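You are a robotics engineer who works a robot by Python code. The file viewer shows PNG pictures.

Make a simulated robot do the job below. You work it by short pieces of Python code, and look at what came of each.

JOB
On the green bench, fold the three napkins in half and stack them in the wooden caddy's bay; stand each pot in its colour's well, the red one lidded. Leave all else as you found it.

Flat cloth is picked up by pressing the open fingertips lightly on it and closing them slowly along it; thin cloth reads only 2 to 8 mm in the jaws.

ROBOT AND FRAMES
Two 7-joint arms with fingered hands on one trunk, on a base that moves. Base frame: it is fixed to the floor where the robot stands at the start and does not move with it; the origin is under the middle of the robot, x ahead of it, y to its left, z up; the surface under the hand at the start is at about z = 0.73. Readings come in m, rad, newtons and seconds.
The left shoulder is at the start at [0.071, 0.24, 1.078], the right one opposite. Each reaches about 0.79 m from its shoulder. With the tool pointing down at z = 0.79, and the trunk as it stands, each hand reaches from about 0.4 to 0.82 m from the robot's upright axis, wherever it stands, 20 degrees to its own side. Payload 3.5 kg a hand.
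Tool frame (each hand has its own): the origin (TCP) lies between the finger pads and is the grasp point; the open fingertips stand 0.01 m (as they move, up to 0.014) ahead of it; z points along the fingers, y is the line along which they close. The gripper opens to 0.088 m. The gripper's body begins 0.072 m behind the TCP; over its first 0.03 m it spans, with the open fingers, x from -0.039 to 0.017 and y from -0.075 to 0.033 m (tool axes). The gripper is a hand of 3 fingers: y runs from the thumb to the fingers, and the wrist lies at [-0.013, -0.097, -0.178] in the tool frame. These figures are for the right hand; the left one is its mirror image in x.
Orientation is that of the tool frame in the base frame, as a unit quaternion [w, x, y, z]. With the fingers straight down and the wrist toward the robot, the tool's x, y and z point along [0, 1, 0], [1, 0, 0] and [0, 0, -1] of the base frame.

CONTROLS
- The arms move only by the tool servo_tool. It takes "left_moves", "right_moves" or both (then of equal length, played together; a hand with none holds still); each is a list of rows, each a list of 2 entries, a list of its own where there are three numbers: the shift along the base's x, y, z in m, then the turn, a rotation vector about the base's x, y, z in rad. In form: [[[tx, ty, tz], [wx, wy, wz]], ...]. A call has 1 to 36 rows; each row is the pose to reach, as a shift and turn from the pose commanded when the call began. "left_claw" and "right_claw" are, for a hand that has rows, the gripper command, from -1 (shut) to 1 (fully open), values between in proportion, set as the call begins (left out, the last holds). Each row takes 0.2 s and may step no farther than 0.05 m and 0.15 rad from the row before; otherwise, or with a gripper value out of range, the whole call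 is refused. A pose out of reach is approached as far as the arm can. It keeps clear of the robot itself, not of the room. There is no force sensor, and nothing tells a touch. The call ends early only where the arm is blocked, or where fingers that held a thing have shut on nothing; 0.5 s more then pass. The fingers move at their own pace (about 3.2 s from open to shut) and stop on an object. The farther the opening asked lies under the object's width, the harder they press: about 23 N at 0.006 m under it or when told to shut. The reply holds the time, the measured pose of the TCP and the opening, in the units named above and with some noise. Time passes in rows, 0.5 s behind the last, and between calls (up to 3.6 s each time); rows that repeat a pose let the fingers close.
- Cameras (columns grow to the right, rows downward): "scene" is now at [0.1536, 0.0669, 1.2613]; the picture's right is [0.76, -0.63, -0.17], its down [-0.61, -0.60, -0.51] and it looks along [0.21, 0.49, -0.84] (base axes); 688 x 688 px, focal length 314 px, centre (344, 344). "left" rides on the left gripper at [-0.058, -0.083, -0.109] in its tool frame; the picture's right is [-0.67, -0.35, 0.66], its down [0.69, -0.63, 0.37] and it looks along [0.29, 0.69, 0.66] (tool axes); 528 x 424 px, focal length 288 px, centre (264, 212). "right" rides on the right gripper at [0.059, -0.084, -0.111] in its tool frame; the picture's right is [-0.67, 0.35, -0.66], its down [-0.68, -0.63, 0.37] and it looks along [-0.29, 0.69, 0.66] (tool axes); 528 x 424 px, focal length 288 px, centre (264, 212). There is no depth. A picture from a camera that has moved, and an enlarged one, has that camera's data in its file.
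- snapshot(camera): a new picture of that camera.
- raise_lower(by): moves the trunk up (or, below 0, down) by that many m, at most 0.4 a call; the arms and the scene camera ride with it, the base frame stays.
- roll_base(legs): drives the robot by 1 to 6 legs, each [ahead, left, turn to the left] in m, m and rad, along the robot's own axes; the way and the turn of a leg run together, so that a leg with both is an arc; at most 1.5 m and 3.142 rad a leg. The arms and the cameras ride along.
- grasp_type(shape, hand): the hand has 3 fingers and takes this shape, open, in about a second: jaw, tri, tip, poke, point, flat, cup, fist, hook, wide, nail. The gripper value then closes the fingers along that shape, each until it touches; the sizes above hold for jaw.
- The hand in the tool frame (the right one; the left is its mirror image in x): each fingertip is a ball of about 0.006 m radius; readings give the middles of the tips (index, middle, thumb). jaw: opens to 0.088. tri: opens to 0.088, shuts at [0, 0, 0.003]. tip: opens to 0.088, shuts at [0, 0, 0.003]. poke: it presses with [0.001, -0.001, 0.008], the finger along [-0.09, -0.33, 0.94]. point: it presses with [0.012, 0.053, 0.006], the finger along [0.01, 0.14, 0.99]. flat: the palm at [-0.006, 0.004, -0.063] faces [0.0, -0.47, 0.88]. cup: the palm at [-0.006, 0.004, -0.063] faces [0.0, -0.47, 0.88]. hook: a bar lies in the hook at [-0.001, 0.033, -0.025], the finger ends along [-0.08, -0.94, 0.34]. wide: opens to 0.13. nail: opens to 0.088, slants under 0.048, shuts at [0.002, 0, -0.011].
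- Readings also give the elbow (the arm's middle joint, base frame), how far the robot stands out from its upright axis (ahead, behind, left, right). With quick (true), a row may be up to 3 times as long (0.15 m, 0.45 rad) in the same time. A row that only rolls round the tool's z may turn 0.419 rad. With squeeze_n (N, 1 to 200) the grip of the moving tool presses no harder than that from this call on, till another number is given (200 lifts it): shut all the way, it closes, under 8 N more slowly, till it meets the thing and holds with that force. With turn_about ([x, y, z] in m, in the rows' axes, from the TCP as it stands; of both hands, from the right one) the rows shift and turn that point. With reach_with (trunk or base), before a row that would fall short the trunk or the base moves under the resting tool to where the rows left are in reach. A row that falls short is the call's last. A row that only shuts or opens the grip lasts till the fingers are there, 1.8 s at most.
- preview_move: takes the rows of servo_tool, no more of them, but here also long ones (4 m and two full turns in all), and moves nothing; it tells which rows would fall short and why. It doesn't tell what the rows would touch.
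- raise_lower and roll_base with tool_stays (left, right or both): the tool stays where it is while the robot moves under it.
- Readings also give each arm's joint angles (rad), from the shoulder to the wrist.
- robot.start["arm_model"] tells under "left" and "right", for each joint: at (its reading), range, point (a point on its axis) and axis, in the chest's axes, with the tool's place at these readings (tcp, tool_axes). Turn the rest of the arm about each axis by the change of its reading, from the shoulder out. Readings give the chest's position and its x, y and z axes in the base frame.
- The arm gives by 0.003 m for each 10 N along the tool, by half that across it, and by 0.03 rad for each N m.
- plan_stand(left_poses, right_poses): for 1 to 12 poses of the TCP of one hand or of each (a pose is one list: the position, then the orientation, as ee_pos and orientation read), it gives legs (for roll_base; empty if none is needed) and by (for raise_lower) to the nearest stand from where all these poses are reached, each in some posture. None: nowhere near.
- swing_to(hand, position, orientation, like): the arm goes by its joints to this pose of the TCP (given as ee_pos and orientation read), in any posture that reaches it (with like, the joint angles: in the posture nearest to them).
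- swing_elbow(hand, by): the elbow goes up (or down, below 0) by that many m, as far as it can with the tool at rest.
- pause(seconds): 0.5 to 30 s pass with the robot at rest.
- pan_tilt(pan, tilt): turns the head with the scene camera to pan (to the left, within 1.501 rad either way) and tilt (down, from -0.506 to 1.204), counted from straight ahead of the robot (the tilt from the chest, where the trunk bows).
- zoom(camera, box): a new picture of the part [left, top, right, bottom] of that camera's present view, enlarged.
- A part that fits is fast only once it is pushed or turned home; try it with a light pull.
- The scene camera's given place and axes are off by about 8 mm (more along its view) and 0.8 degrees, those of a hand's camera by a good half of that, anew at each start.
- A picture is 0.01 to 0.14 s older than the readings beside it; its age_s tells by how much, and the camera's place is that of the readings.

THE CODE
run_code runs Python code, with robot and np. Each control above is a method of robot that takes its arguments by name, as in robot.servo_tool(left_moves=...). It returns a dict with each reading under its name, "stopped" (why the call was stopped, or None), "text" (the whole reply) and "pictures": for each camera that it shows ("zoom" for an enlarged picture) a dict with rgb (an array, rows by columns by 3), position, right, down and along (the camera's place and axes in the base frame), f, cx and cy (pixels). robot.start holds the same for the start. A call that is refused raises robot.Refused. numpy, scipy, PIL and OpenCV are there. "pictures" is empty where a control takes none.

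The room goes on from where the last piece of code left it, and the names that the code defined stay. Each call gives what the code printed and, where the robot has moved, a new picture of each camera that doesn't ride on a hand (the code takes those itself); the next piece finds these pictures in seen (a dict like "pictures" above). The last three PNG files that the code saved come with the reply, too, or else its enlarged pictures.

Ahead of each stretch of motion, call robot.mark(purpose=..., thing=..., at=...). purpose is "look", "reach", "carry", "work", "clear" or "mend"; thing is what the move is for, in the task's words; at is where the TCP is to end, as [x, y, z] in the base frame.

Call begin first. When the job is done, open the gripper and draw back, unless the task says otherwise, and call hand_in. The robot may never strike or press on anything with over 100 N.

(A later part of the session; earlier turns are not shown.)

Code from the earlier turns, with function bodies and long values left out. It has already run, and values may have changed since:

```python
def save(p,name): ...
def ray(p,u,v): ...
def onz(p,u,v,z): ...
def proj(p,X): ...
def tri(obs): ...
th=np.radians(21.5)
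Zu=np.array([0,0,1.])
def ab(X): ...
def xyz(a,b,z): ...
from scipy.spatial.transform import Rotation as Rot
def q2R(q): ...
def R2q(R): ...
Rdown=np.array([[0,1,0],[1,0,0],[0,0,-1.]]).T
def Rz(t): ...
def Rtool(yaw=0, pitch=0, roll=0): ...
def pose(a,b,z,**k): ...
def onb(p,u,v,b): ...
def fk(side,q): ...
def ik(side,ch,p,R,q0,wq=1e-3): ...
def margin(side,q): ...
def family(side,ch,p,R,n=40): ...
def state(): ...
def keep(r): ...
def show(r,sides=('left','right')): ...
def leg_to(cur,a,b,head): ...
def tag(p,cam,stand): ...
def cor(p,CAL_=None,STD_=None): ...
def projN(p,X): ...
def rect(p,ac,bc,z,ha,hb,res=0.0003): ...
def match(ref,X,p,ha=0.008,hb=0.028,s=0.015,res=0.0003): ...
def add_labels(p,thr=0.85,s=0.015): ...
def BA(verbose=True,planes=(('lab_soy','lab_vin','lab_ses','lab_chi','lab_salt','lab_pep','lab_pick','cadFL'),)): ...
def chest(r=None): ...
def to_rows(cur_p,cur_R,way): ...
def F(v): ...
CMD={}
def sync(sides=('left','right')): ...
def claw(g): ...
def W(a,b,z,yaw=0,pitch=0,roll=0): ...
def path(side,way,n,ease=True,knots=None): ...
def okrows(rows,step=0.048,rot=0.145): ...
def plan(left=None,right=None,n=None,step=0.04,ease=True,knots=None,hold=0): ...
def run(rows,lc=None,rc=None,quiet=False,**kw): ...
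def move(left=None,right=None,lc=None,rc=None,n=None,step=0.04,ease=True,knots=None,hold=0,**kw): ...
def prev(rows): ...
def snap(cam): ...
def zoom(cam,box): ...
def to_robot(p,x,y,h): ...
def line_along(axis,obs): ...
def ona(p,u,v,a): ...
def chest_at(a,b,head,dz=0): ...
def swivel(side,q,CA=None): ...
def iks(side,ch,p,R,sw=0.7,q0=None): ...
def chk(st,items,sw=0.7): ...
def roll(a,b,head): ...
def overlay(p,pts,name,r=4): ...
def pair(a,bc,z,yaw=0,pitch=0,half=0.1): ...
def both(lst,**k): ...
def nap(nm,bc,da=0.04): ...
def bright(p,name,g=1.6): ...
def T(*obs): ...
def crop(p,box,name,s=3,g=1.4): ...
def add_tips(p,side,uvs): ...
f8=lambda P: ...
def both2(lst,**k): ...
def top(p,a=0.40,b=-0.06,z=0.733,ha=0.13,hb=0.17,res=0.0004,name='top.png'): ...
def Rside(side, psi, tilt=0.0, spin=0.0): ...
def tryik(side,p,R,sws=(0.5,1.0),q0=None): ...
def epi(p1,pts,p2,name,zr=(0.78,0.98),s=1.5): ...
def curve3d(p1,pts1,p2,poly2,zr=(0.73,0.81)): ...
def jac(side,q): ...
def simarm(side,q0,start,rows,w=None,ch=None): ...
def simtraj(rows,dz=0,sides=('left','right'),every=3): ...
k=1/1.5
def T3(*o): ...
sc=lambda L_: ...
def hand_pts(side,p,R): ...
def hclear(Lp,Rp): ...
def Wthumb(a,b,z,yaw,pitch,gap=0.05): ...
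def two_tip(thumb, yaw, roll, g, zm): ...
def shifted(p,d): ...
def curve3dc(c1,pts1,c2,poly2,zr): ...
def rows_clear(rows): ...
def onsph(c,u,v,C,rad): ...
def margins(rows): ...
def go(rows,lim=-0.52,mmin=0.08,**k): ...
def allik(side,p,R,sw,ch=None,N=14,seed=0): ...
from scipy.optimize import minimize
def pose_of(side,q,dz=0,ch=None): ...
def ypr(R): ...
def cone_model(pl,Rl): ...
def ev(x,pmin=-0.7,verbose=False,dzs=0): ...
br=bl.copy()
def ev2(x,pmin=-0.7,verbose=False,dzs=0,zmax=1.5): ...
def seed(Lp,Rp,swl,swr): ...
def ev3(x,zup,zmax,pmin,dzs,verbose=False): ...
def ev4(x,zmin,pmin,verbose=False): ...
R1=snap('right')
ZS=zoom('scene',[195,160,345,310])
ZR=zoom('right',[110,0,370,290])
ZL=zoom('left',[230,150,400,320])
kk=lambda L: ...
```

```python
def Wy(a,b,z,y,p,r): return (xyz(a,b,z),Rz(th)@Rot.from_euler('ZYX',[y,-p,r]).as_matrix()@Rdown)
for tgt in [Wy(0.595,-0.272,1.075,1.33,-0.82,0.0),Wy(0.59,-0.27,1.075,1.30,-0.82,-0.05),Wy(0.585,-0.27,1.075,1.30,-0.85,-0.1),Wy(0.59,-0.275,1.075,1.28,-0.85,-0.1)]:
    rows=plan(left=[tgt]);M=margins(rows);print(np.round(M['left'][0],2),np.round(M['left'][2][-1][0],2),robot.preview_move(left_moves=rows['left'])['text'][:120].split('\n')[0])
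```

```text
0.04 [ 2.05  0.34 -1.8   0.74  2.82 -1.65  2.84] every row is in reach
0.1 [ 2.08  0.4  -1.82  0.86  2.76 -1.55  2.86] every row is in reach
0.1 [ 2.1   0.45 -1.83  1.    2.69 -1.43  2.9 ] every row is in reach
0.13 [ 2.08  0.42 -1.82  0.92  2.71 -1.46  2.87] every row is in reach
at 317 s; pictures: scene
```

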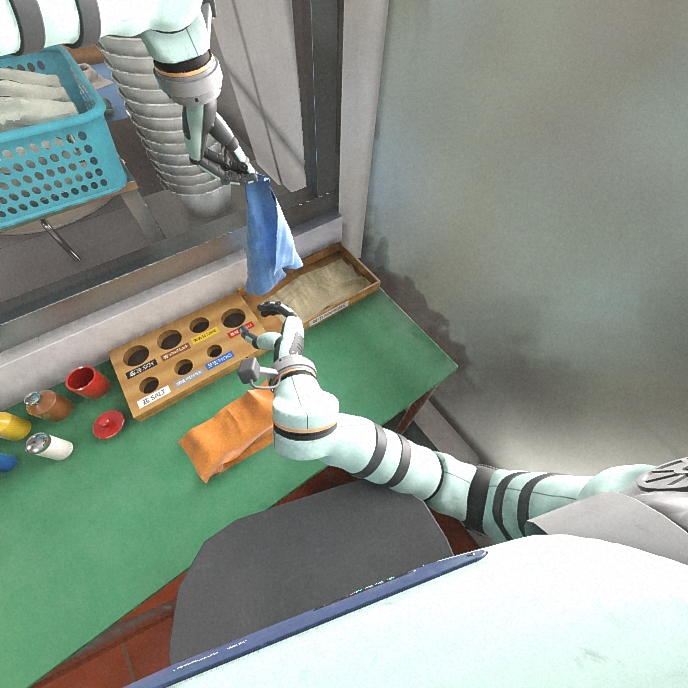

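```python
tgt=Wy(0.59,-0.275,1.075,1.29,-0.85,-0.08)
rows=plan(left=[tgt],n=6)
robot.mark(purpose='mend',thing='blue napkin',at=F(tgt[0]))
r=go(rows,mmin=0.05)
ZS=zoom('scene',[210,160,360,310]);ZR=zoom('right',[130,0,390,290]);ZL=zoom('left',[230,150,400,320])
bright(ZS,'zs.png',1.4);bright(ZR,'zr.png',1.5);bright(ZL,'zl.png',1.1)
```

```text
{'left': ('margin 0.13', 'elbow b min 0.044', [2.08, 0.41, -1.81, 0.9, 2.73, -1.49, 2.86])}
left rows 6 err mm [-0.1  0.7 -0.4] tips [[-0.0053, 0.0026, 0.0031], [0.01, -0.0044, 0.0023], [0.0001, -0.001, 0.0027]]
left ab [ 0.5899 -0.2743  1.0746] yaw,pitch,roll [ 1.291 -0.846 -0.08 ] gap 0.0 elbow [0.432 0.045 1.284] q [2.079, 0.407, -1.81, 0.899, 2.721, -1.494, 2.869]
t 318.6 base [ 0.0417 -0.0323] -0.308 chest [ 0.0484 -0.0362  1.1611] [0.9896, 0.0648, -0.1281] out [0.66, 0.26, 0.3, 0.32]
left joints allow a turn about the tool's z of : [3.665, -0.175]
at 319 s; pictures: scene, zs.png, zr.png, zl.png
```

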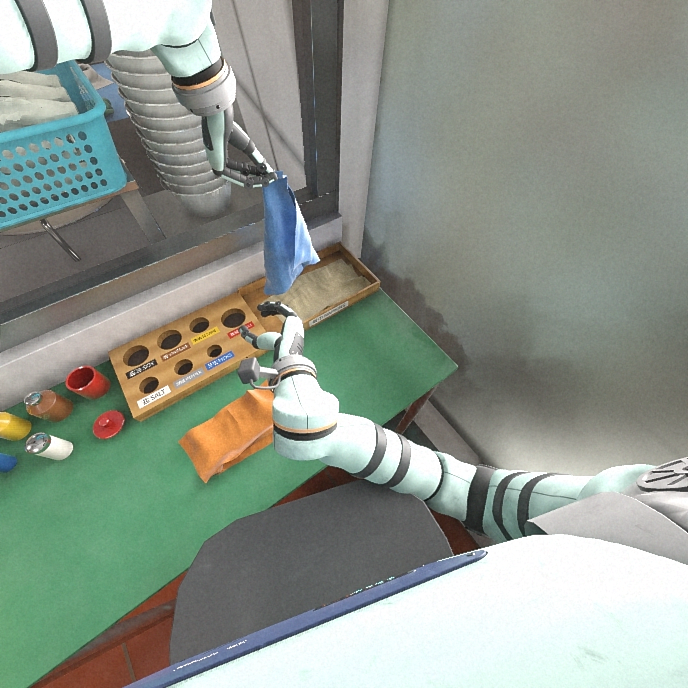

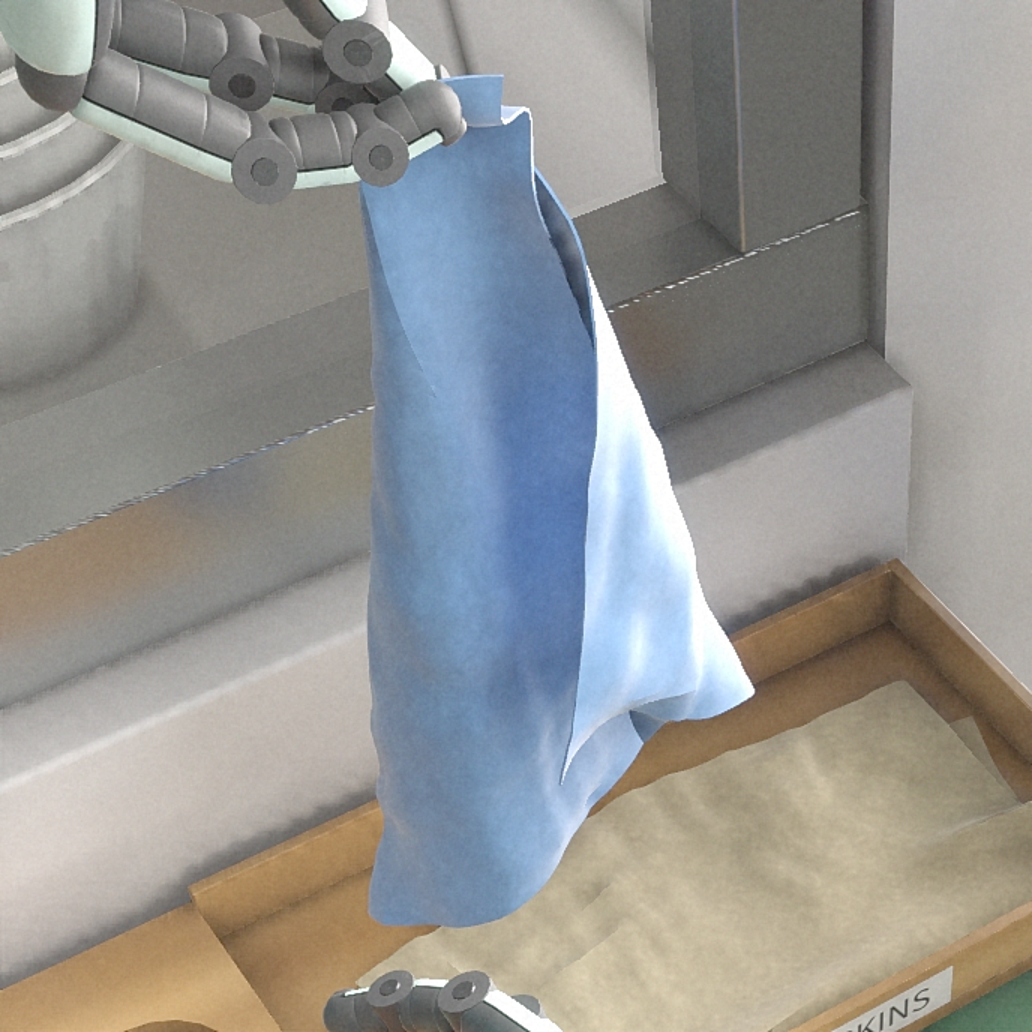

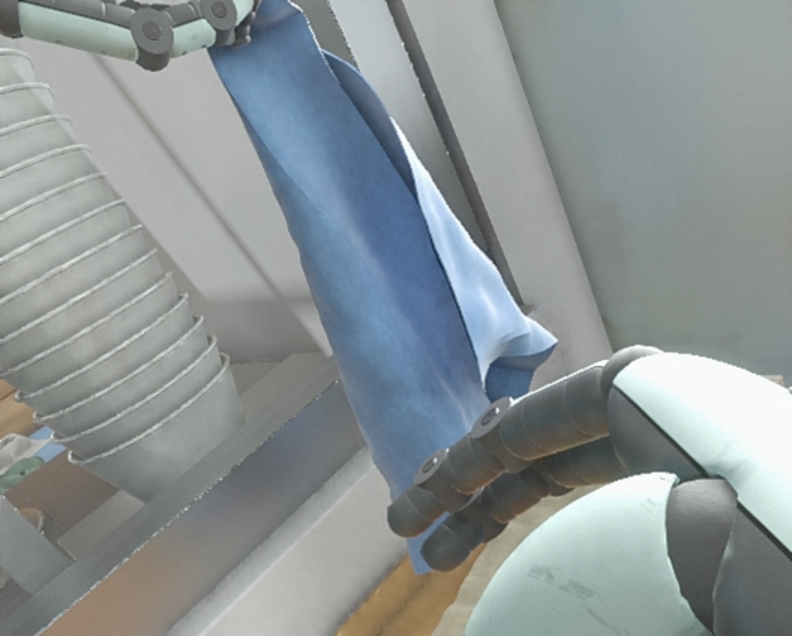

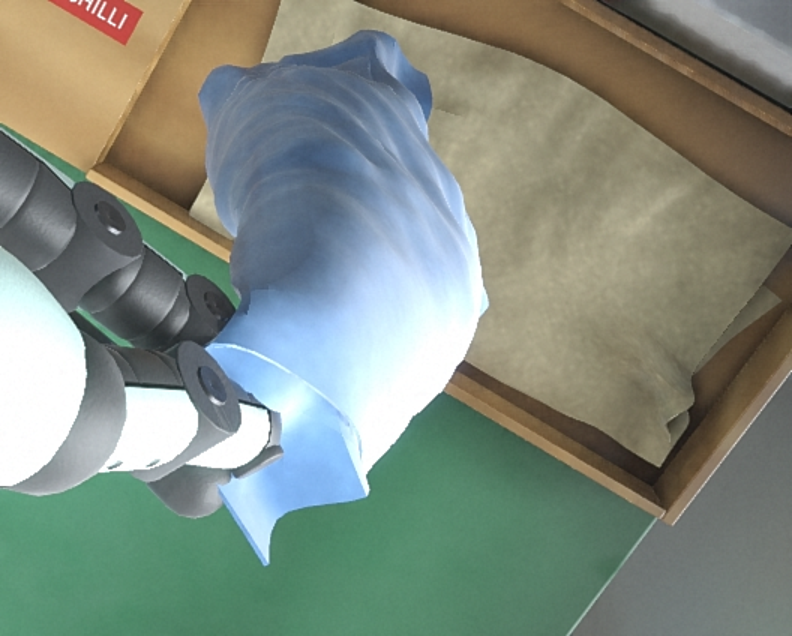

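```python
ZS=zoom('scene',[255,225,335,305]);ZR=zoom('right',[230,90,350,210])
bright(ZS,'zs.png',1.1);bright(ZR,'zr.png',1.2)
```

```text
at 320 s; pictures: zs.png, zr.png
```

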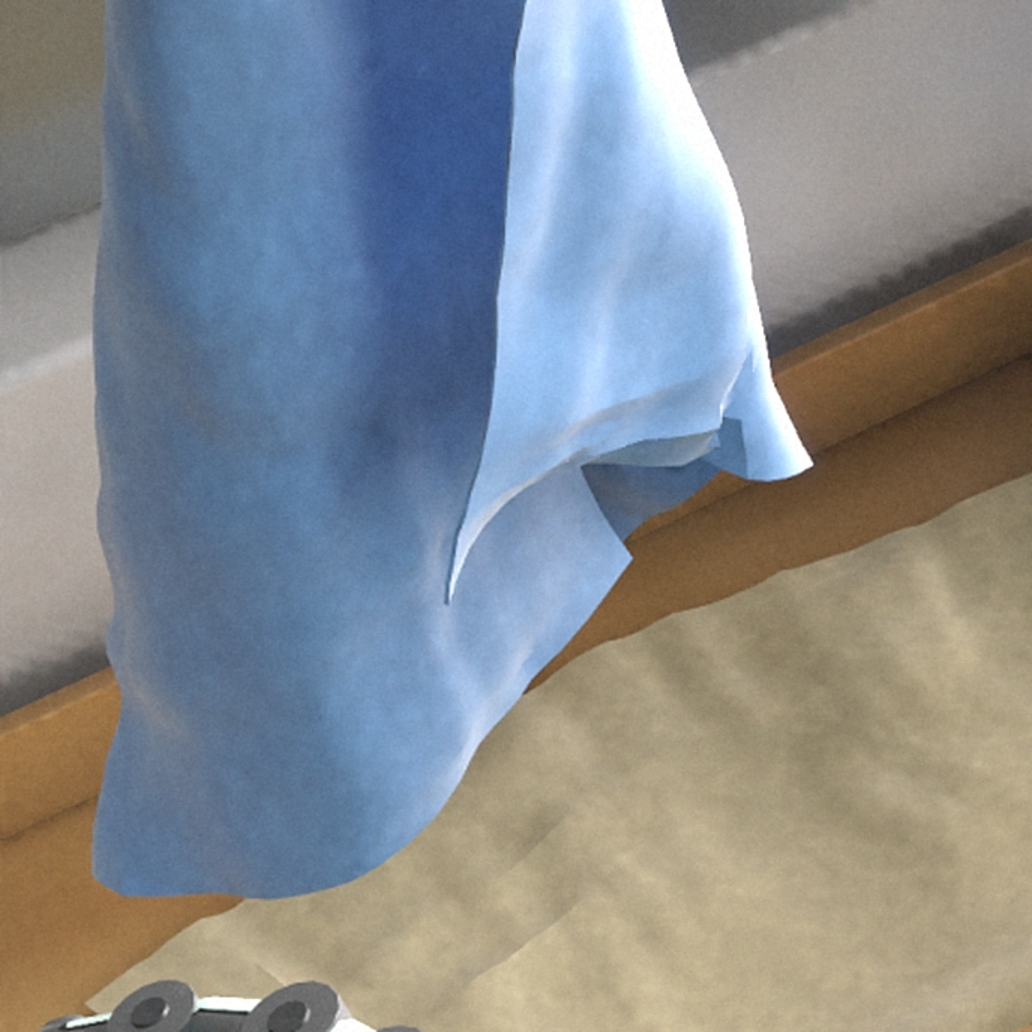

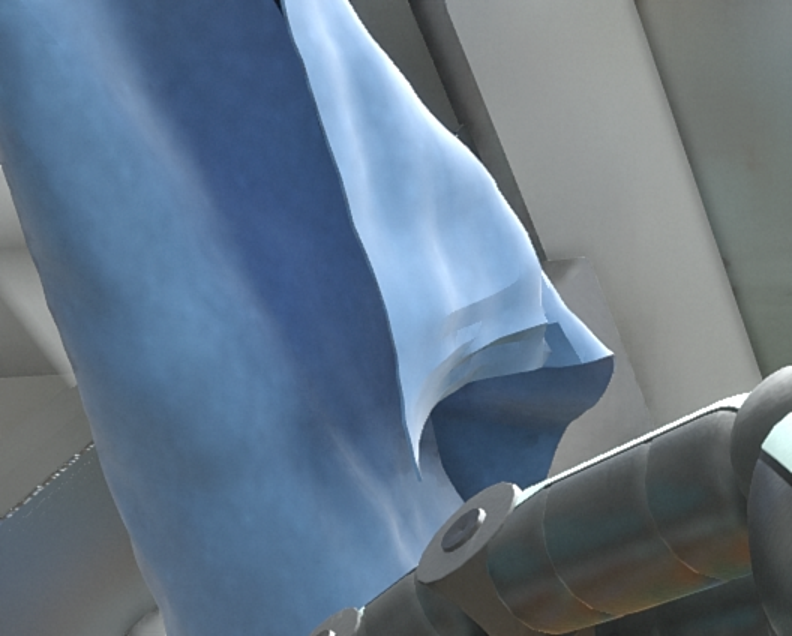

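```python
print('tip');C1=T3((ZS,448,603),(ZR,419,481))
print('right end');T3((ZS,813,466),(ZR,614,355))
print('k2');T3((ZS,722,418),(ZR,547,323))
print('edge up')
e_up=curve3d(ZS,kk([(455,545),(473,480),(490,405),(497,300),(506,200),(516,60)]),ZR,kk([(419,481),(407,430),(398,365),(383,295),(352,220),(325,140),(295,40),(283,0)]),zr=(0.85,1.07))
print('lower edge')
e_lo=curve3d(ZS,kk([(462,565),(478,535),(510,500),(550,472),(580,457),(650,438)]),ZR,kk([(419,481),(418,450),(420,420),(432,388),(455,360),(490,343),(547,323)]),zr=(0.85,1.0))
```

```text
tip
[ 0.5488 -0.2652  0.9121] 0.6
right end
[ 0.5592 -0.3323  0.8948] 1.2
k2
[ 0.5592 -0.3177  0.9117] 0.9
edge up
(303, 363) [ 0.5471 -0.267   0.924 ] 0.3
(315, 320) [ 0.5487 -0.2718  0.9325] 0.4
(327, 270) [ 0.5509 -0.2769  0.942 ] 0.3
(331, 200) [ 0.5572 -0.2829  0.953 ] 0.3
(337, 133) [ 0.5616 -0.2881  0.9645] 0.4
(344, 40) [ 0.5614 -0.2919  0.986 ] 0.3
lower edge
(308, 377) [ 0.5509 -0.2692  0.9155] 0.3
(319, 357) [ 0.5557 -0.2744  0.9145] 0.0
(340, 333) [ 0.5532 -0.279   0.921 ] 0.3
(367, 315) [ 0.5545 -0.2864  0.9215] 0.2
(387, 305) [ 0.5557 -0.2919  0.9205] 0.5
(433, 292) [ 0.5572 -0.3043  0.9165] 0.6
at 320 s; pictures: none, as the robot has not moved
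```

```python
nrm=xyz(-0.96,-0.25,0.12);nrm/=np.linalg.norm(nrm);bis=xyz(0.2,-0.75,0.62);bis-=nrm*(bis@nrm);bis/=np.linalg.norm(bis)
def evr(q,dz,verbose=False):
    P=C1+0.02*bis+dz*Zu
    pr,Rr_,Pr=pose_of('right',q);mis=np.arccos(np.clip(Rr_[:,1]@nrm,-1,1));b_,rb=hand_pts('right',pr,Rr_)
    pen=1e4*np.sum((pr-P)**2)+3e3*max(0,-0.47-ab(Pr[3])[1])**2+3e3*np.sum(np.maximum(0,0.775-(b_[:,2]-rb))**2)+3e3*max(0,0.80-Pr[3][2])**2
    if verbose: print('dz',dz,'mis %.2f pen %.3f'%(mis,pen),'z',np.round(ab(Rr_[:,2]),2),'y',np.round(ab(Rr_[:,1]),2),'z.bis %.2f'%(Rr_[:,2]@bis),'q',np.round(q,2),'elbow',np.round(ab(Pr[3]),2),'wrist',np.round(ab(Pr[5]),2))
    return mis+pen
br2=br.copy();br2[1,0]=0.18
sol={}
for dz in (0,0.05,0.1,0.15):
    for q0 in ([0.68,0.2,-0.7,1.69,-0.01,-1.97,2.8],[0.5,0.2,-1.0,1.4,-1.6,-1.4,2.6]):
        s=minimize(evr,q0,args=(dz,),bounds=br2,method='L-BFGS-B',options=dict(maxiter=150));evr(s.x,dz,True);sol[(dz,q0[0])]=s.x
```

```text
dz 0 mis 1.21 pen 0.000 z [ 0.9  -0.43 -0.05] y [-0.15 -0.42  0.9 ] z.bis 0.53 q [ 0.67  0.18 -0.97  1.26 -0.98 -1.86  2.88] elbow [ 0.18 -0.34  0.91] wrist [ 0.4  -0.17  0.84]
dz 0 mis 1.21 pen 0.000 z [ 0.9  -0.43 -0.05] y [-0.15 -0.42  0.9 ] z.bis 0.53 q [ 0.67  0.18 -0.97  1.26 -0.98 -1.86  2.88] elbow [ 0.18 -0.34  0.91] wrist [ 0.4  -0.17  0.84]
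dz 0.05 mis 1.09 pen 0.000 z [ 0.88 -0.46  0.13] y [-0.29 -0.29  0.91] z.bis 0.66 q [ 0.71  0.18 -0.94  1.25 -1.1  -1.91  2.88] elbow [ 0.19 -0.34  0.92] wrist [ 0.42 -0.18  0.86]
dz 0.05 mis 1.09 pen 0.000 z [ 0.88 -0.46  0.13] y [-0.29 -0.29  0.91] z.bis 0.66 q [ 0.71  0.18 -0.94  1.25 -1.1  -1.91  2.88] elbow [ 0.19 -0.34  0.92] wrist [ 0.42 -0.18  0.86]
dz 0.1 mis 0.98 pen 0.000 z [ 0.83 -0.48  0.26] y [-0.41 -0.24  0.88] z.bis 0.74 q [ 0.77  0.18 -0.9   1.26 -1.16 -1.95  2.88] elbow [ 0.21 -0.34  0.93] wrist [ 0.44 -0.18  0.89]
dz 0.1 mis 0.98 pen 0.000 z [ 0.83 -0.48  0.26] y [-0.41 -0.24  0.88] z.bis 0.74 q [ 0.77  0.18 -0.9   1.26 -1.15 -1.95  2.88] elbow [ 0.21 -0.34  0.93] wrist [ 0.44 -0.18  0.89]
dz 0.15 mis 0.87 pen 0.000 z [ 0.79 -0.5   0.36] y [-0.52 -0.21  0.83] z.bis 0.81 q [ 0.84  0.18 -0.87  1.28 -1.18 -1.99  2.88] elbow [ 0.22 -0.34  0.94] wrist [ 0.46 -0.18  0.92]
dz 0.15 mis 0.87 pen 0.000 z [ 0.79 -0.5   0.36] y [-0.52 -0.21  0.83] z.bis 0.81 q [ 0.84  0.18 -0.87  1.28 -1.18 -1.99  2.88] elbow [ 0.22 -0.34  0.94] wrist [ 0.46 -0.18  0.92]
at 320 s; pictures: none, as the robot has not moved
```

```python
eu=xyz(0.012,-0.023,0.052);eu-=nrm*(eu@nrm);eu/=np.linalg.norm(eu)
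def inplane(Rr_):
    y=Rr_[:,1];ax=np.cross(nrm,y);an=np.arctan2(np.linalg.norm(ax),nrm@y);Rm=Rot.from_rotvec(ax/np.linalg.norm(ax)*an).as_matrix()
    e=Rr_.T@(Rm@eu);b=Rr_.T@(Rm@bis);return np.arctan2(e[0],e[2]),np.arctan2(b[0],b[2])
def evr2(q,dz,amin,verbose=False):
    pr,Rr_,Pr=pose_of('right',q);e,b=inplane(Rr_)
    if verbose: print('edge ang %.2f bis ang %.2f'%(e,b),end=' ')
    return evr(q,dz,verbose)+20*max(0,amin-b)**2
for dz in (0.05,0.1,0.15):
    for amin in (-0.1,0.2,0.5):
        s=minimize(evr2,sol[(dz,0.68)],args=(dz,amin),bounds=br2,method='L-BFGS-B',options=dict(maxiter=150));evr2(s.x,dz,amin,True);sol[(dz,amin)]=s.x
for tgt in [Wy(0.58,-0.275,1.125,1.29,-0.85,-0.08),Wy(0.57,-0.275,1.175,1.29,-0.85,-0.08),Wy(0.55,-0.275,1.175,1.25,-0.9,-0.08),Wy(0.55,-0.275,1.225,1.25,-0.9,-0.08),Wy(0.55,-0.29,1.175,1.2,-1.0,-0.08)]:
    rows=plan(left=[tgt]);M=margins(rows);print(np.round(M['left'][0],2),np.round(M['left'][2][-1][0],2))
```

```text
edge ang 0.43 bis ang -0.02 dz 0.05 mis 1.09 pen 0.000 z [ 0.88 -0.46  0.13] y [-0.29 -0.29  0.91] z.bis 0.66 q [ 0.71  0.18 -0.94  1.25 -1.1  -1.91  2.88] elbow [ 0.19 -0.34  0.92] wrist [ 0.42 -0.18  0.86]
edge ang 0.65 bis ang 0.20 dz 0.05 mis 1.10 pen 0.000 z [ 0.88 -0.48 -0.03] y [-0.24 -0.49  0.84] z.bis 0.57 q [ 0.74  0.18 -0.96  1.37 -0.82 -2.    2.88] elbow [ 0.2  -0.34  0.92] wrist [ 0.42 -0.16  0.89]
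edge ang 0.94 bis ang 0.49 dz 0.05 mis 1.15 pen 0.000 z [ 0.86 -0.44 -0.26] y [-0.16 -0.71  0.69] z.bis 0.40 q [ 0.77  0.18 -0.94  1.53 -0.45 -2.12  2.88] elbow [ 0.21 -0.34  0.93] wrist [ 0.41 -0.14  0.94]
edge ang 0.37 bis ang -0.08 dz 0.1 mis 0.98 pen 0.000 z [ 0.83 -0.48  0.26] y [-0.41 -0.24  0.88] z.bis 0.74 q [ 0.77  0.18 -0.9   1.26 -1.16 -1.95  2.88] elbow [ 0.21 -0.34  0.93] wrist [ 0.44 -0.18  0.89]
edge ang 0.65 bis ang 0.20 dz 0.1 mis 1.00 pen 0.000 z [ 0.85 -0.53  0.04] y [-0.34 -0.47  0.81] z.bis 0.64 q [ 0.82  0.18 -0.95  1.41 -0.76 -2.11  2.88] elbow [ 0.22 -0.34  0.94] wrist [ 0.43 -0.15  0.93]
edge ang 0.94 bis ang 0.49 dz 0.1 mis 1.08 pen 0.000 z [ 0.84 -0.49 -0.22] y [-0.23 -0.69  0.69] z.bis 0.46 q [ 0.86  0.18 -0.92  1.57 -0.36 -2.27  2.88] elbow [ 0.23 -0.34  0.94] wrist [ 0.42 -0.13  0.99]
edge ang 0.35 bis ang -0.10 dz 0.15 mis 0.87 pen 0.000 z [ 0.79 -0.5   0.35] y [-0.51 -0.22  0.83] z.bis 0.80 q [ 0.84  0.18 -0.87  1.29 -1.16 -2.    2.88] elbow [ 0.22 -0.34  0.94] wrist [ 0.46 -0.18  0.93]
edge ang 0.64 bis ang 0.19 dz 0.15 mis 0.91 pen 0.000 z [ 0.81 -0.57  0.11] y [-0.42 -0.45  0.78] z.bis 0.71 q [ 0.91  0.18 -0.94  1.43 -0.69 -2.21  2.88] elbow [ 0.24 -0.34  0.96] wrist [ 0.45 -0.14  0.97]
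edge ang 0.94 bis ang 0.49 dz 0.15 mis 1.02 pen 0.000 z [ 0.82 -0.54 -0.18] y [-0.29 -0.66  0.69] z.bis 0.51 q [ 0.97  0.18 -0.9   1.59 -0.27 -2.4   2.88] elbow [ 0.25 -0.34  0.97] wrist [ 0.43 -0.13  1.03]
0.06 [ 2.15  0.42 -1.79  0.87  2.8  -1.61  2.92]
-0.04 [ 2.22  0.41 -1.76  0.79  2.9  -1.75  2.97]
-0.0 [ 2.24  0.49 -1.74  0.96  2.86 -1.64  2.95]
-0.12 [ 2.29  0.44 -1.72  0.78  2.98 -1.83  2.98]
0.0 [ 2.19  0.49 -1.69  0.93  2.86 -1.58  2.86]
at 320 s; pictures: none, as the robot has not moved
```

```python
br2[1,0]=0.16
C1s=C1.copy();C1=C1s+xyz(-0.01,0,0)
s=minimize(evr2,sol[(0.05,0.2)],args=(0.05,0.33),bounds=br2,method='L-BFGS-B',options=dict(maxiter=200));evr2(s.x,0.05,0.33,True)
qg=s.x;pg,Rg,_=pose_of('right',qg)
ppre=pg-0.05*Rg[:,2]
# posture at the pre-grasp from which the plain approach ends at qg
o=simarm('right',qg,(pg,Rg),[[F(-0.025*Rg[:,2]),[0,0,0]],[F(-0.05*Rg[:,2]),[0,0,0]]])
qpre=o[-1][0];print(np.round(qpre,2),np.round(o[-1][1],2),ab(ppre))
qc=np.array(state()['right_joint angles'])
for u in np.linspace(0,1,6):
    p,R,P_=pose_of('right',qc+(qpre-qc)*u);hp,hr=hand_pts('right',p,R);print(np.round(ab(p),3),np.round(ab(P_[3]),2),'low',round((hp[:,2]-hr).min(),3))
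```

```text
edge ang 0.78 bis ang 0.33 dz 0.05 mis 1.09 pen 0.000 z [ 0.86 -0.5  -0.11] y [-0.24 -0.58  0.78] z.bis 0.53 q [ 0.72  0.16 -0.94  1.44 -0.71 -2.07  2.88] elbow [ 0.19 -0.33  0.92] wrist [ 0.41 -0.14  0.91]
[ 0.64  0.15 -0.99  1.6  -0.75 -2.16  2.82] [ 0.17 -0.33  0.9 ] [ 0.501  -0.2552  0.9798]
[ 0.467 -0.161  0.937] [ 0.07 -0.3   0.86] low 0.92
[ 0.48  -0.181  0.926] [ 0.09 -0.31  0.86] low 0.908
[ 0.491 -0.203  0.925] [ 0.11 -0.32  0.87] low 0.895
[ 0.498 -0.225  0.935] [ 0.13 -0.32  0.88] low 0.882
[ 0.502 -0.243  0.954] [ 0.15 -0.33  0.89] low 0.87
[ 0.501 -0.255  0.98 ] [ 0.17 -0.33  0.9 ] low 0.86
at 320 s; pictures: none, as the robot has not moved
```

```python
tgt=Wy(0.58,-0.275,1.125,1.27,-0.87,-0.08)
rows=plan(left=[tgt],n=5)
robot.mark(purpose='mend',thing='blue napkin',at=F(tgt[0]))
r=go(rows,mmin=0.05)
robot.mark(purpose='reach',thing='blue napkin corner',at=F(ppre))
r=keep(robot.swing_to(hand='right',position=F(ppre),orientation=F(R2q(Rg)),like=F(qpre)))
CMD['right']=(ppre,Rg);show(r);print(ab(np.array(r['right_ee_pos'])-ppre))
R1=snap('right');bright(R1,'r.png',1.3)
ZS=zoom('scene',[240,170,360,290]);bright(ZS,'zs.png',1.1)
```

```text
{'left': ('margin 0.06', 'elbow b min 0.044', [2.14, 0.43, -1.77, 0.88, 2.8, -1.59, 2.89])}
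left rows 5 err mm [-0.1  0.8 -0.2] tips [[-0.0053, 0.0026, 0.0031], [0.01, -0.0044, 0.0023], [0.0001, -0.001, 0.0027]]
left ab [ 0.5799 -0.2742  1.1248] yaw,pitch,roll [ 1.272 -0.869 -0.077] gap 0.0 elbow [0.424 0.05  1.306] q [2.14, 0.435, -1.759, 0.885, 2.786, -1.599, 2.897]
t 321.8 base [ 0.0417 -0.0323] -0.308 chest [ 0.0484 -0.0363  1.1611] [0.9896, 0.0648, -0.1281] out [0.66, 0.26, 0.3, 0.32]
left joints allow a turn about the tool's z of : [3.84, 0.0]
Traceback (most recent call last):
  File "code200", line 6, in <module>
    r=keep(robot.swing_to(hand='right',position=F(ppre),orientation=F(R2q(Rg)),like=F(qpre)))
           ~~~~~~~~~~~~~~^^^^^^^^^^^^^^^^^^^^^^^^^^^^^^^^^^^^^^^^^^^^^^^^^^^^^^^^^^^^^^^^^^^
Refused: it found no way there; nothing moved
at 322 s; pictures: scene
```

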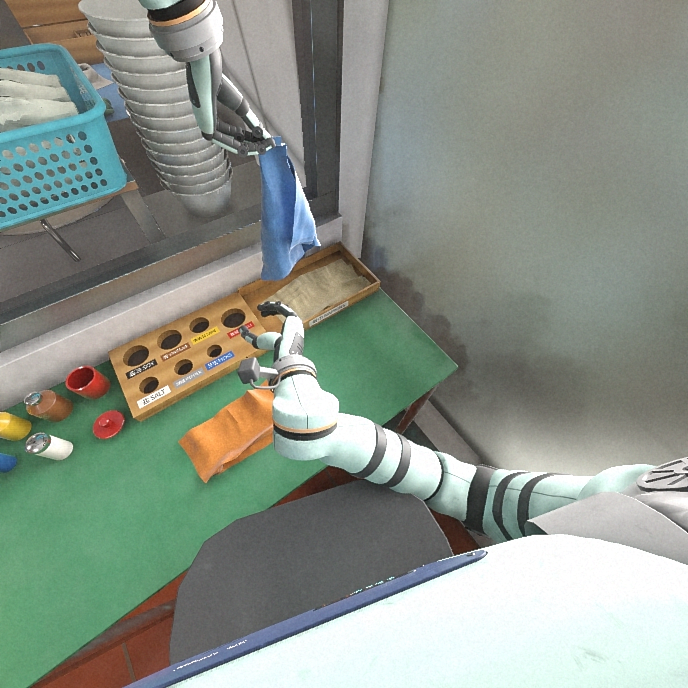

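```python
rows=plan(right=[(ppre,Rg)],n=8)
simtraj(rows,sides=('right',),every=1)
print(robot.preview_move(right_moves=rows['right'])['text'])
rows=plan(right=[(ppre,Rg),(pg,Rg)],n=12)
print(robot.preview_move(right_moves=rows['right'])['text'])
print(R2q(Rg),np.abs(q2R(R2q(Rg))-Rg).max(),np.linalg.det(Rg),np.abs(Rg.T@Rg-np.eye(3)).max())
```

```text
right 0 [ 0.472 -0.166  0.938] [ 0.27  0.1  -0.85  2.09 -0.48 -1.46  2.66] [ 0.069 -0.3    0.86 ] m 0.34
right 1 [ 0.475 -0.174  0.942] [ 0.28  0.08 -0.86  2.06 -0.55 -1.5   2.65] [ 0.074 -0.296  0.861] m 0.35
right 2 [ 0.478 -0.184  0.946] [ 0.3   0.07 -0.86  2.02 -0.63 -1.56  2.65] [ 0.081 -0.293  0.862] m 0.35
right 3 [ 0.482 -0.196  0.952] [ 0.33  0.06 -0.87  1.97 -0.71 -1.62  2.65] [ 0.089 -0.291  0.864] m 0.35
right 4 [ 0.486 -0.208  0.957] [ 0.36  0.05 -0.87  1.91 -0.8  -1.67  2.65] [ 0.099 -0.29   0.866] m 0.35
right 5 [ 0.489 -0.22   0.963] [ 0.39  0.04 -0.86  1.84 -0.87 -1.73  2.65] [ 0.109 -0.29   0.869] m 0.35
right 6 [ 0.493 -0.231  0.968] [ 0.42  0.04 -0.86  1.77 -0.94 -1.78  2.66] [ 0.118 -0.292  0.872] m 0.35
right 7 [ 0.496 -0.241  0.973] [ 0.45  0.04 -0.85  1.7  -0.99 -1.82  2.66] [ 0.127 -0.294  0.876] m 0.34
right 8 [ 0.499 -0.249  0.977] [ 0.48  0.05 -0.84  1.65 -1.04 -1.86  2.66] [ 0.134 -0.296  0.879] m 0.34
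right 9 [ 0.501 -0.255  0.98 ] [ 0.5   0.05 -0.83  1.61 -1.07 -1.88  2.67] [ 0.139 -0.298  0.881] m 0.34
every row is in reach
right fingertips at the last pose, as now bent (base frame): [[0.563, -0.064, 1.0], [0.561, -0.075, 0.991], [0.562, -0.04, 0.962]]
every row is in reach
right fingertips at the last pose, as now bent (base frame): [[0.612, -0.071, 0.994], [0.61, -0.082, 0.986], [0.611, -0.047, 0.956]]
[0.33647032544657296, 0.6908028297114456, 0.2751135898219269, 0.5778336120820848] 0.00010692244377896731 1.000129633997349 0.00023849325106461983
at 323 s; pictures: scene
```

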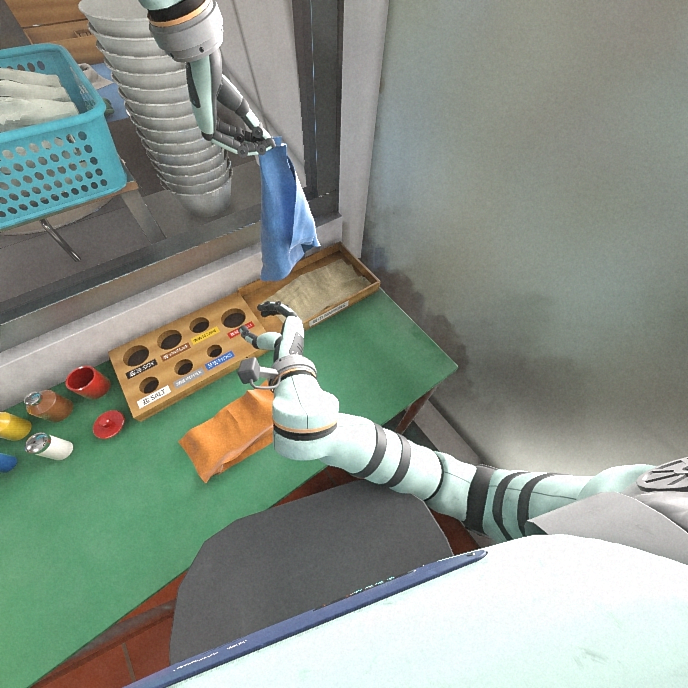

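```python
Rg=Rot.from_matrix(Rg).as_matrix()
rows=plan(right=[(ppre,Rg),(pg,Rg)],n=12)
for sw in (0.19,0.25,0.3,0.35,0.4):
    q,e,pts=iks('right',chest(),*CMD['right'],sw,state()['right_joint angles'])
    o=simarm('right',q,CMD['right'],rows['right']);Q=np.array([x[0] for x in o])
    print(sw,np.round(q,2),np.round(ab(pts[3]),3),'q2min %.2f q7max %.2f'%(Q[:,1].min(),Q[:,6].max()),np.round(Q[-1],2))
```

```text
0.19 [ 0.26  0.11 -0.84  2.09 -0.44 -1.41  2.67] [ 0.067 -0.303  0.86 ] q2min -0.00 q7max 2.74 [ 0.6   0.05 -0.76  1.44 -1.04 -1.81  2.74]
0.25 [ 0.3   0.14 -0.87  2.09 -0.41 -1.46  2.72] [ 0.075 -0.314  0.862] q2min 0.02 q7max 2.76 [ 0.62  0.07 -0.8   1.44 -0.97 -1.87  2.76]
0.3 [ 0.33  0.17 -0.89  2.09 -0.38 -1.51  2.77] [ 0.082 -0.324  0.865] q2min 0.04 q7max 2.79 [ 0.65  0.09 -0.83  1.44 -0.91 -1.91  2.79]
0.35 [ 0.36  0.2  -0.92  2.09 -0.35 -1.55  2.82] [ 0.09  -0.333  0.869] q2min 0.06 q7max 2.81 [ 0.67  0.11 -0.86  1.44 -0.85 -1.96  2.81]
0.4 [ 0.4   0.22 -0.94  2.09 -0.32 -1.59  2.87] [ 0.098 -0.342  0.872] q2min 0.08 q7max 2.86 [ 0.69  0.13 -0.89  1.44 -0.79 -2.01  2.84]
at 323 s; pictures: none, as the robot has not moved
```

```python
q,e,pts=iks('right',chest(),*CMD['right'],0.43,state()['right_joint angles']);print(np.round(q,2),ab(pts[3]))
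for lbl,ways in [('direct',[(ppre,Rg)]),
   ('joint',[ (lambda z:(z[0],Rot.from_matrix(z[1]).as_matrix()))(pose_of('right',q+(qpre-q)*u)) for u in (0.33,0.66)]+[(ppre,Rg)]),
   ('pos first',[(xyz(0.49,-0.235,0.95),Rot.from_rotvec(0.35*Rot.from_matrix(Rg@CMD['right'][1].T).as_rotvec()).as_matrix()@CMD['right'][1]),(ppre,Rg)])]:
    rows=plan(right=ways,n=10);o=simarm('right',q,CMD['right'],rows['right']);Q=np.array([x[0] for x in o])
    print(lbl,len(Q),np.round(Q[:,1],2),np.round(Q[:,6],2),np.round(Q[-1],2))
```

```text
[ 0.42  0.24 -0.96  2.09 -0.3  -1.62  2.9 ] [ 0.1024 -0.3473  0.8749]
direct 10 [0.22 0.2  0.18 0.17 0.15 0.14 0.14 0.14 0.14 0.14] [2.89 2.87 2.86 2.84 2.83 2.82 2.81 2.81 2.8  2.8 ] [ 0.62  0.14 -0.97  1.6  -0.79 -2.12  2.8 ]
joint 11 [0.23 0.22 0.21 0.2  0.19 0.18 0.17 0.16 0.15 0.14 0.14] [2.89 2.88 2.87 2.86 2.85 2.84 2.83 2.82 2.81 2.81 2.8 ] [ 0.62  0.14 -0.97  1.6  -0.79 -2.12  2.8 ]
pos first 10 [0.25 0.27 0.29 0.27 0.24 0.22 0.19 0.17 0.15 0.14] [2.89 2.87 2.85 2.84 2.83 2.82 2.81 2.81 2.8  2.8 ] [ 0.62  0.14 -0.97  1.6  -0.79 -2.12  2.8 ]
at 323 s; pictures: none, as the robot has not moved
```

```python
robot.mark(purpose='reach',thing='blue napkin corner',at=F(ppre))
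r=keep(robot.swing_elbow(hand='right',by=0.014));show(r,('right',))
rows=plan(right=[(ppre,Rg)],n=10)
M=margins(rows);Q=np.array([x[0] for x in M['right'][2]]);print(np.round(Q[:,1],2))
if Q[:,1].min()>0.10:
    r=go(rows,rc=claw(0.06))
R1=snap('right');bright(R1,'r.png',1.3)
ZS=zoom('scene',[240,170,360,290]);bright(ZS,'zs.png',1.1)
```

```text
right ab [ 0.4699 -0.1607  0.9341] yaw,pitch,roll [-1.175 -0.     1.268] gap 0.033 elbow [ 0.097 -0.341  0.872] q [0.393, 0.225, -0.946, 2.11, -0.316, -1.607, 2.873]
t 323.3 base [ 0.0417 -0.0323] -0.308 chest [ 0.0491 -0.0368  1.1603] [0.9895, 0.0648, -0.1295] out [0.66, 0.26, 0.3, 0.35]
[0.21 0.19 0.17 0.16 0.15 0.14 0.14 0.14 0.14 0.14]
{'right': ('margin 0.14', 'elbow b min -0.340', [0.6, 0.14, -0.96, 1.62, -0.82, -2.1, 2.77])}
right rows 10 err mm [0.4 0.5 0.3] tips [[0.0043, 0.0363, 0.0032], [-0.0093, 0.0357, 0.0028], [-0.0002, -0.0356, 0.0022]]
right ab [ 0.5014 -0.2547  0.9801] yaw,pitch,roll [-1.964  0.903  1.4  ] gap 0.0583 elbow [ 0.162 -0.322  0.895] q [0.6, 0.131, -0.951, 1.609, -0.833, -2.093, 2.772]
t 325.8 base [ 0.0417 -0.0323] -0.308 chest [ 0.049  -0.0362  1.1613] [0.9896, 0.0648, -0.1283] out [0.66, 0.26, 0.3, 0.31]
right joints allow a turn about the tool's z of : [0.349, -4.712]
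at 326 s; pictures: scene, r.png, zs.png
```

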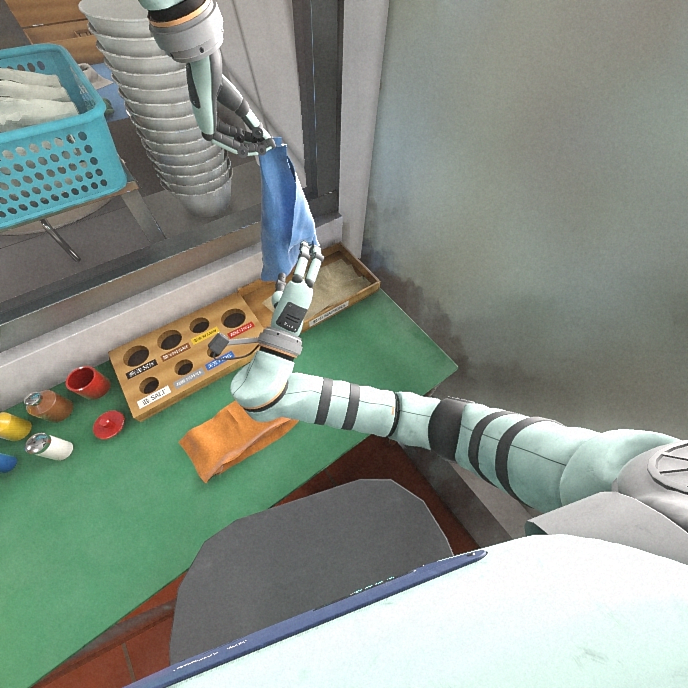

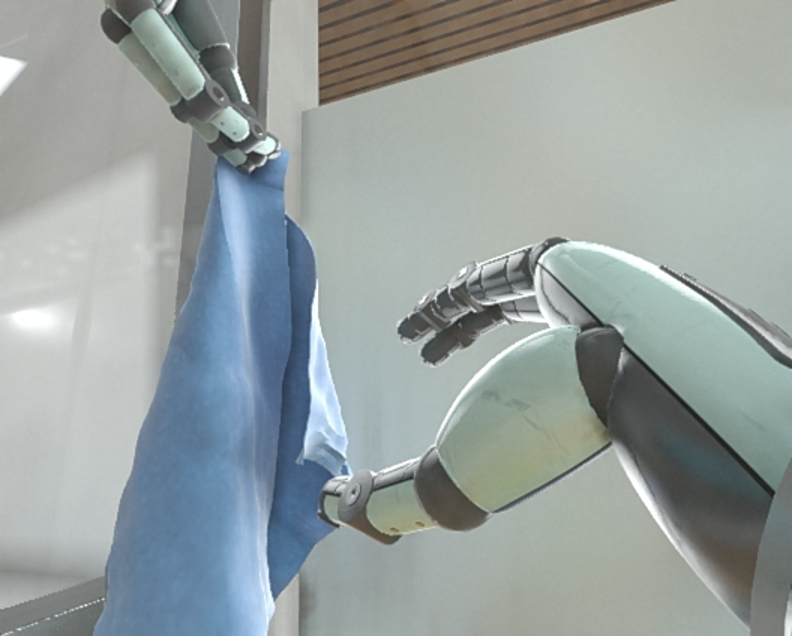

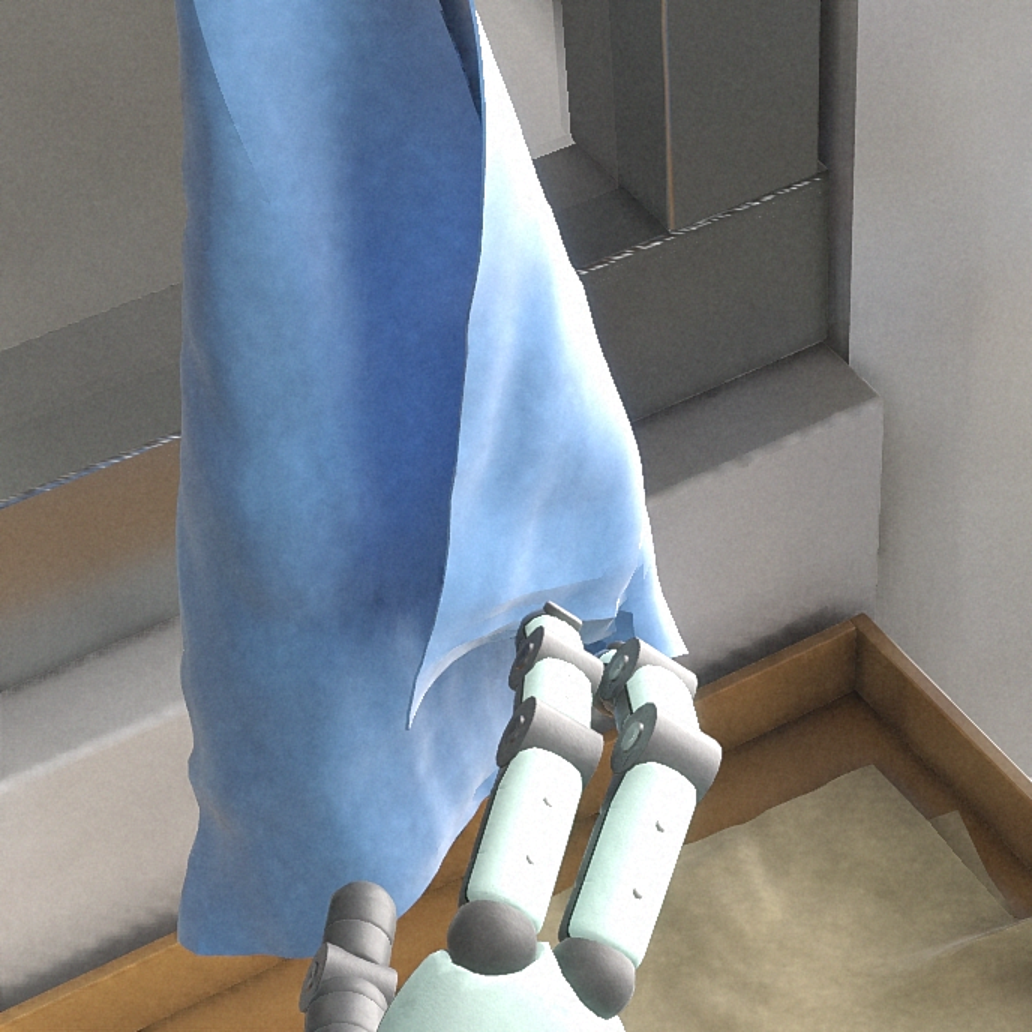

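```python
ZR=zoom('right',[140,220,280,360]);bright(ZR,'zr.png',1.1)
ZS=zoom('scene',[265,205,335,275]);bright(ZS,'zs.png',1.1)
```

```text
at 326 s; pictures: zr.png, zs.png
```

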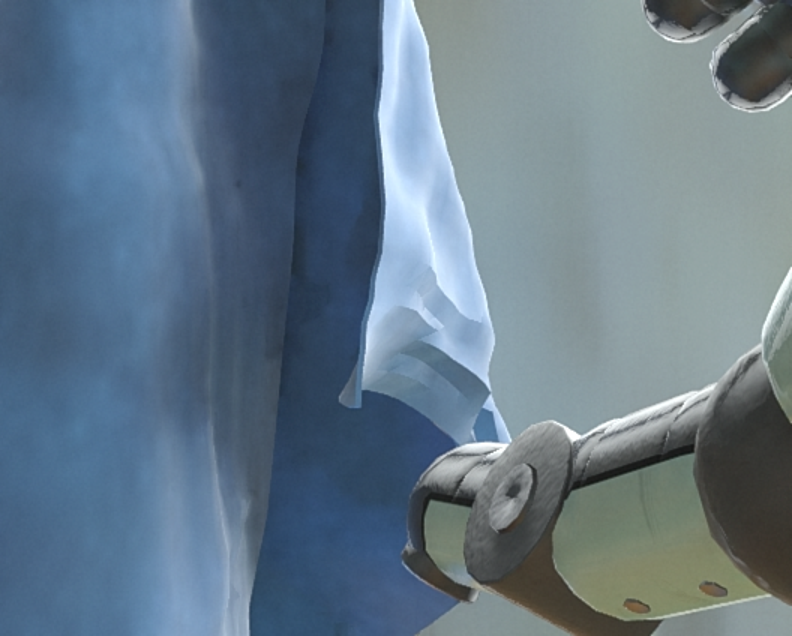

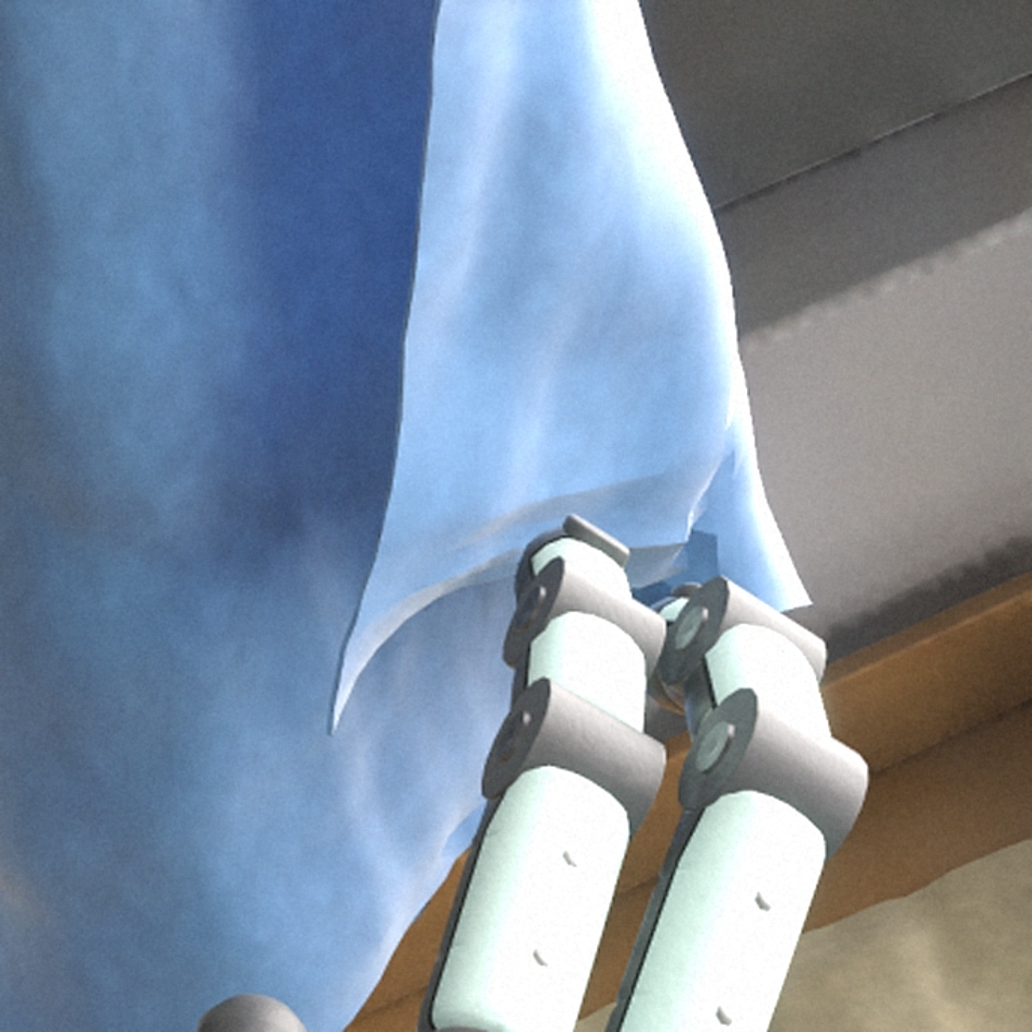

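```python
print('tip');C1=T3((ZS,332,735),(ZR,358,407))
print('edge up')
e_up=curve3d(ZS,kk([(342,655),(365,590),(388,510),(400,420),(409,320),(422,200),(432,60)]),ZR,kk([(358,407),(361,345),(371,295),(382,240),(383,180),(378,120),(382,40),(383,0)]),zr=(0.9,1.12))
print('lower edge')
e_lo=curve3d(ZS,kk([(347,700),(365,665),(400,622),(440,594),(480,583),(520,565)]),ZR,kk([(358,407),(339,402),(350,388),(366,390),(400,402),(430,420),(460,443)]),zr=(0.92,1.0))
print('k2');T3((ZS,689,540),(ZR,490,393))
Rt=CMD['right'][1];print('tip in tool',np.round(Rt.T@(C1-CMD['right'][0]),4))
for X in e_up+e_lo: print(np.round(Rt.T@(X-CMD['right'][0]),4))
print('check fingertip');print(proj(cor(ZS),CMD['right'][0]+Rt@np.array([-0.0002,-0.0356,0.0022]))*1.5,proj(cor(ZR),CMD['right'][0]+Rt@np.array([-0.0002,-0.0356,0.0022]))*1.5,proj(cor(ZS),CMD['right'][0]+Rt@np.array([0.0043,0.0363,0.0032]))*1.5)
```

```text
tip
[ 0.5416 -0.2628  0.9609] 0.2
edge up
(228, 437) [ 0.5426 -0.266   0.9705] 0.3
(243, 393) [ 0.5438 -0.2704  0.977 ] 0.4
(259, 340) [ 0.5448 -0.275   0.9855] 0.9
(267, 280) [ 0.5471 -0.2789  0.9945] 0.8
(273, 213) [ 0.5496 -0.2827  1.0045] 0.9
(281, 133) [ 0.5515 -0.2868  1.017 ] 0.3
(288, 40) [ 0.5595 -0.2937  1.0265] 17.1
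lower edge
(231, 467) [ 0.5435 -0.2661  0.963 ] 0.6
(243, 443) [ 0.5489 -0.2713  0.9615] 0.2
(267, 415) [ 0.5529 -0.2783  0.9615] 0.6
(293, 396) [ 0.553  -0.2839  0.963 ] 0.2
(320, 389) [ 0.5531 -0.2893  0.962 ] 0.4
(347, 377) [ 0.5543 -0.2953  0.961 ] 1.2
k2
[ 0.547  -0.3143  0.9613] 0.0
tip in tool [ 0.0018 -0.02    0.0407]
[ 0.006  -0.0109  0.0422]
[ 0.0076 -0.0035  0.0447]
[0.0103 0.0055 0.0469]
[0.0144 0.0143 0.0499]
[0.0192 0.0237 0.0529]
[0.025  0.0354 0.0552]
[0.0299 0.0449 0.0645]
[ 0.0017 -0.0169  0.0438]
[-0.0002 -0.0163  0.0512]
[-0.0029 -0.0133  0.0581]
[-0.0056 -0.0089  0.0608]
[-0.0096 -0.0066  0.0637]
[-0.0136 -0.0042  0.0678]
check fingertip
[ 264.9101 1051.5256] [492.8181 503.8039] [592.3393 587.6745]
at 326 s; pictures: none, as the robot has not moved
```

```python
p0,R0=CMD['right'];R1_=R0@Rot.from_rotvec([0,0,0.05]).as_matrix()
thumb=np.array([-0.0002,-0.0356,0.0022])
def th_pose(t): return (p0+R0@np.array(t)-R1_@thumb,R1_)
ways=[th_pose((0.007,-0.033,0.040)),th_pose((0.008,-0.027,0.059)),th_pose((0.006,-0.003,0.060))]
rows=plan(right=ways,n=10)
M=margins(rows);Q=np.array([x[0] for x in M['right'][2]]);print(np.round(Q[:,1],2),np.round(Q[:,6],2))
robot.mark(purpose='reach',thing='blue napkin corner',at=F(ways[-1][0]))
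if Q[:,1].min()>0.10:
    r=go(rows)
ZR=zoom('right',[150,200,350,400]);bright(ZR,'zr.png',1.2)
ZS=zoom('scene',[265,195,345,275]);bright(ZS,'zs.png',1.1)
```

```text
[0.13 0.12 0.12 0.11 0.11 0.12 0.13 0.15 0.17 0.18] [2.78 2.8  2.82 2.83 2.84 2.85 2.84 2.82 2.8  2.78]
{'right': ('margin 0.16', 'elbow b min -0.343', [0.7, 0.18, -0.85, 1.56, -0.76, -1.99, 2.78])}
right rows 10 err mm [-0.   0.6 -0. ] tips [[0.0043, 0.0363, 0.0032], [-0.0093, 0.0357, 0.0028], [-0.0002, -0.0356, 0.0022]]
right ab [ 0.5451 -0.2992  1.0019] yaw,pitch,roll [-1.973  0.851  1.41 ] gap 0.0583 elbow [ 0.188 -0.341  0.914] q [0.698, 0.18, -0.845, 1.557, -0.763, -1.99, 2.784]
t 328.3 base [ 0.0417 -0.0323] -0.308 chest [ 0.0492 -0.0364  1.1608] [0.9895, 0.0648, -0.1289] out [0.66, 0.26, 0.3, 0.32]
right joints allow a turn about the tool's z of : [0.524, -4.363]
at 329 s; pictures: scene, zr.png, zs.png
```

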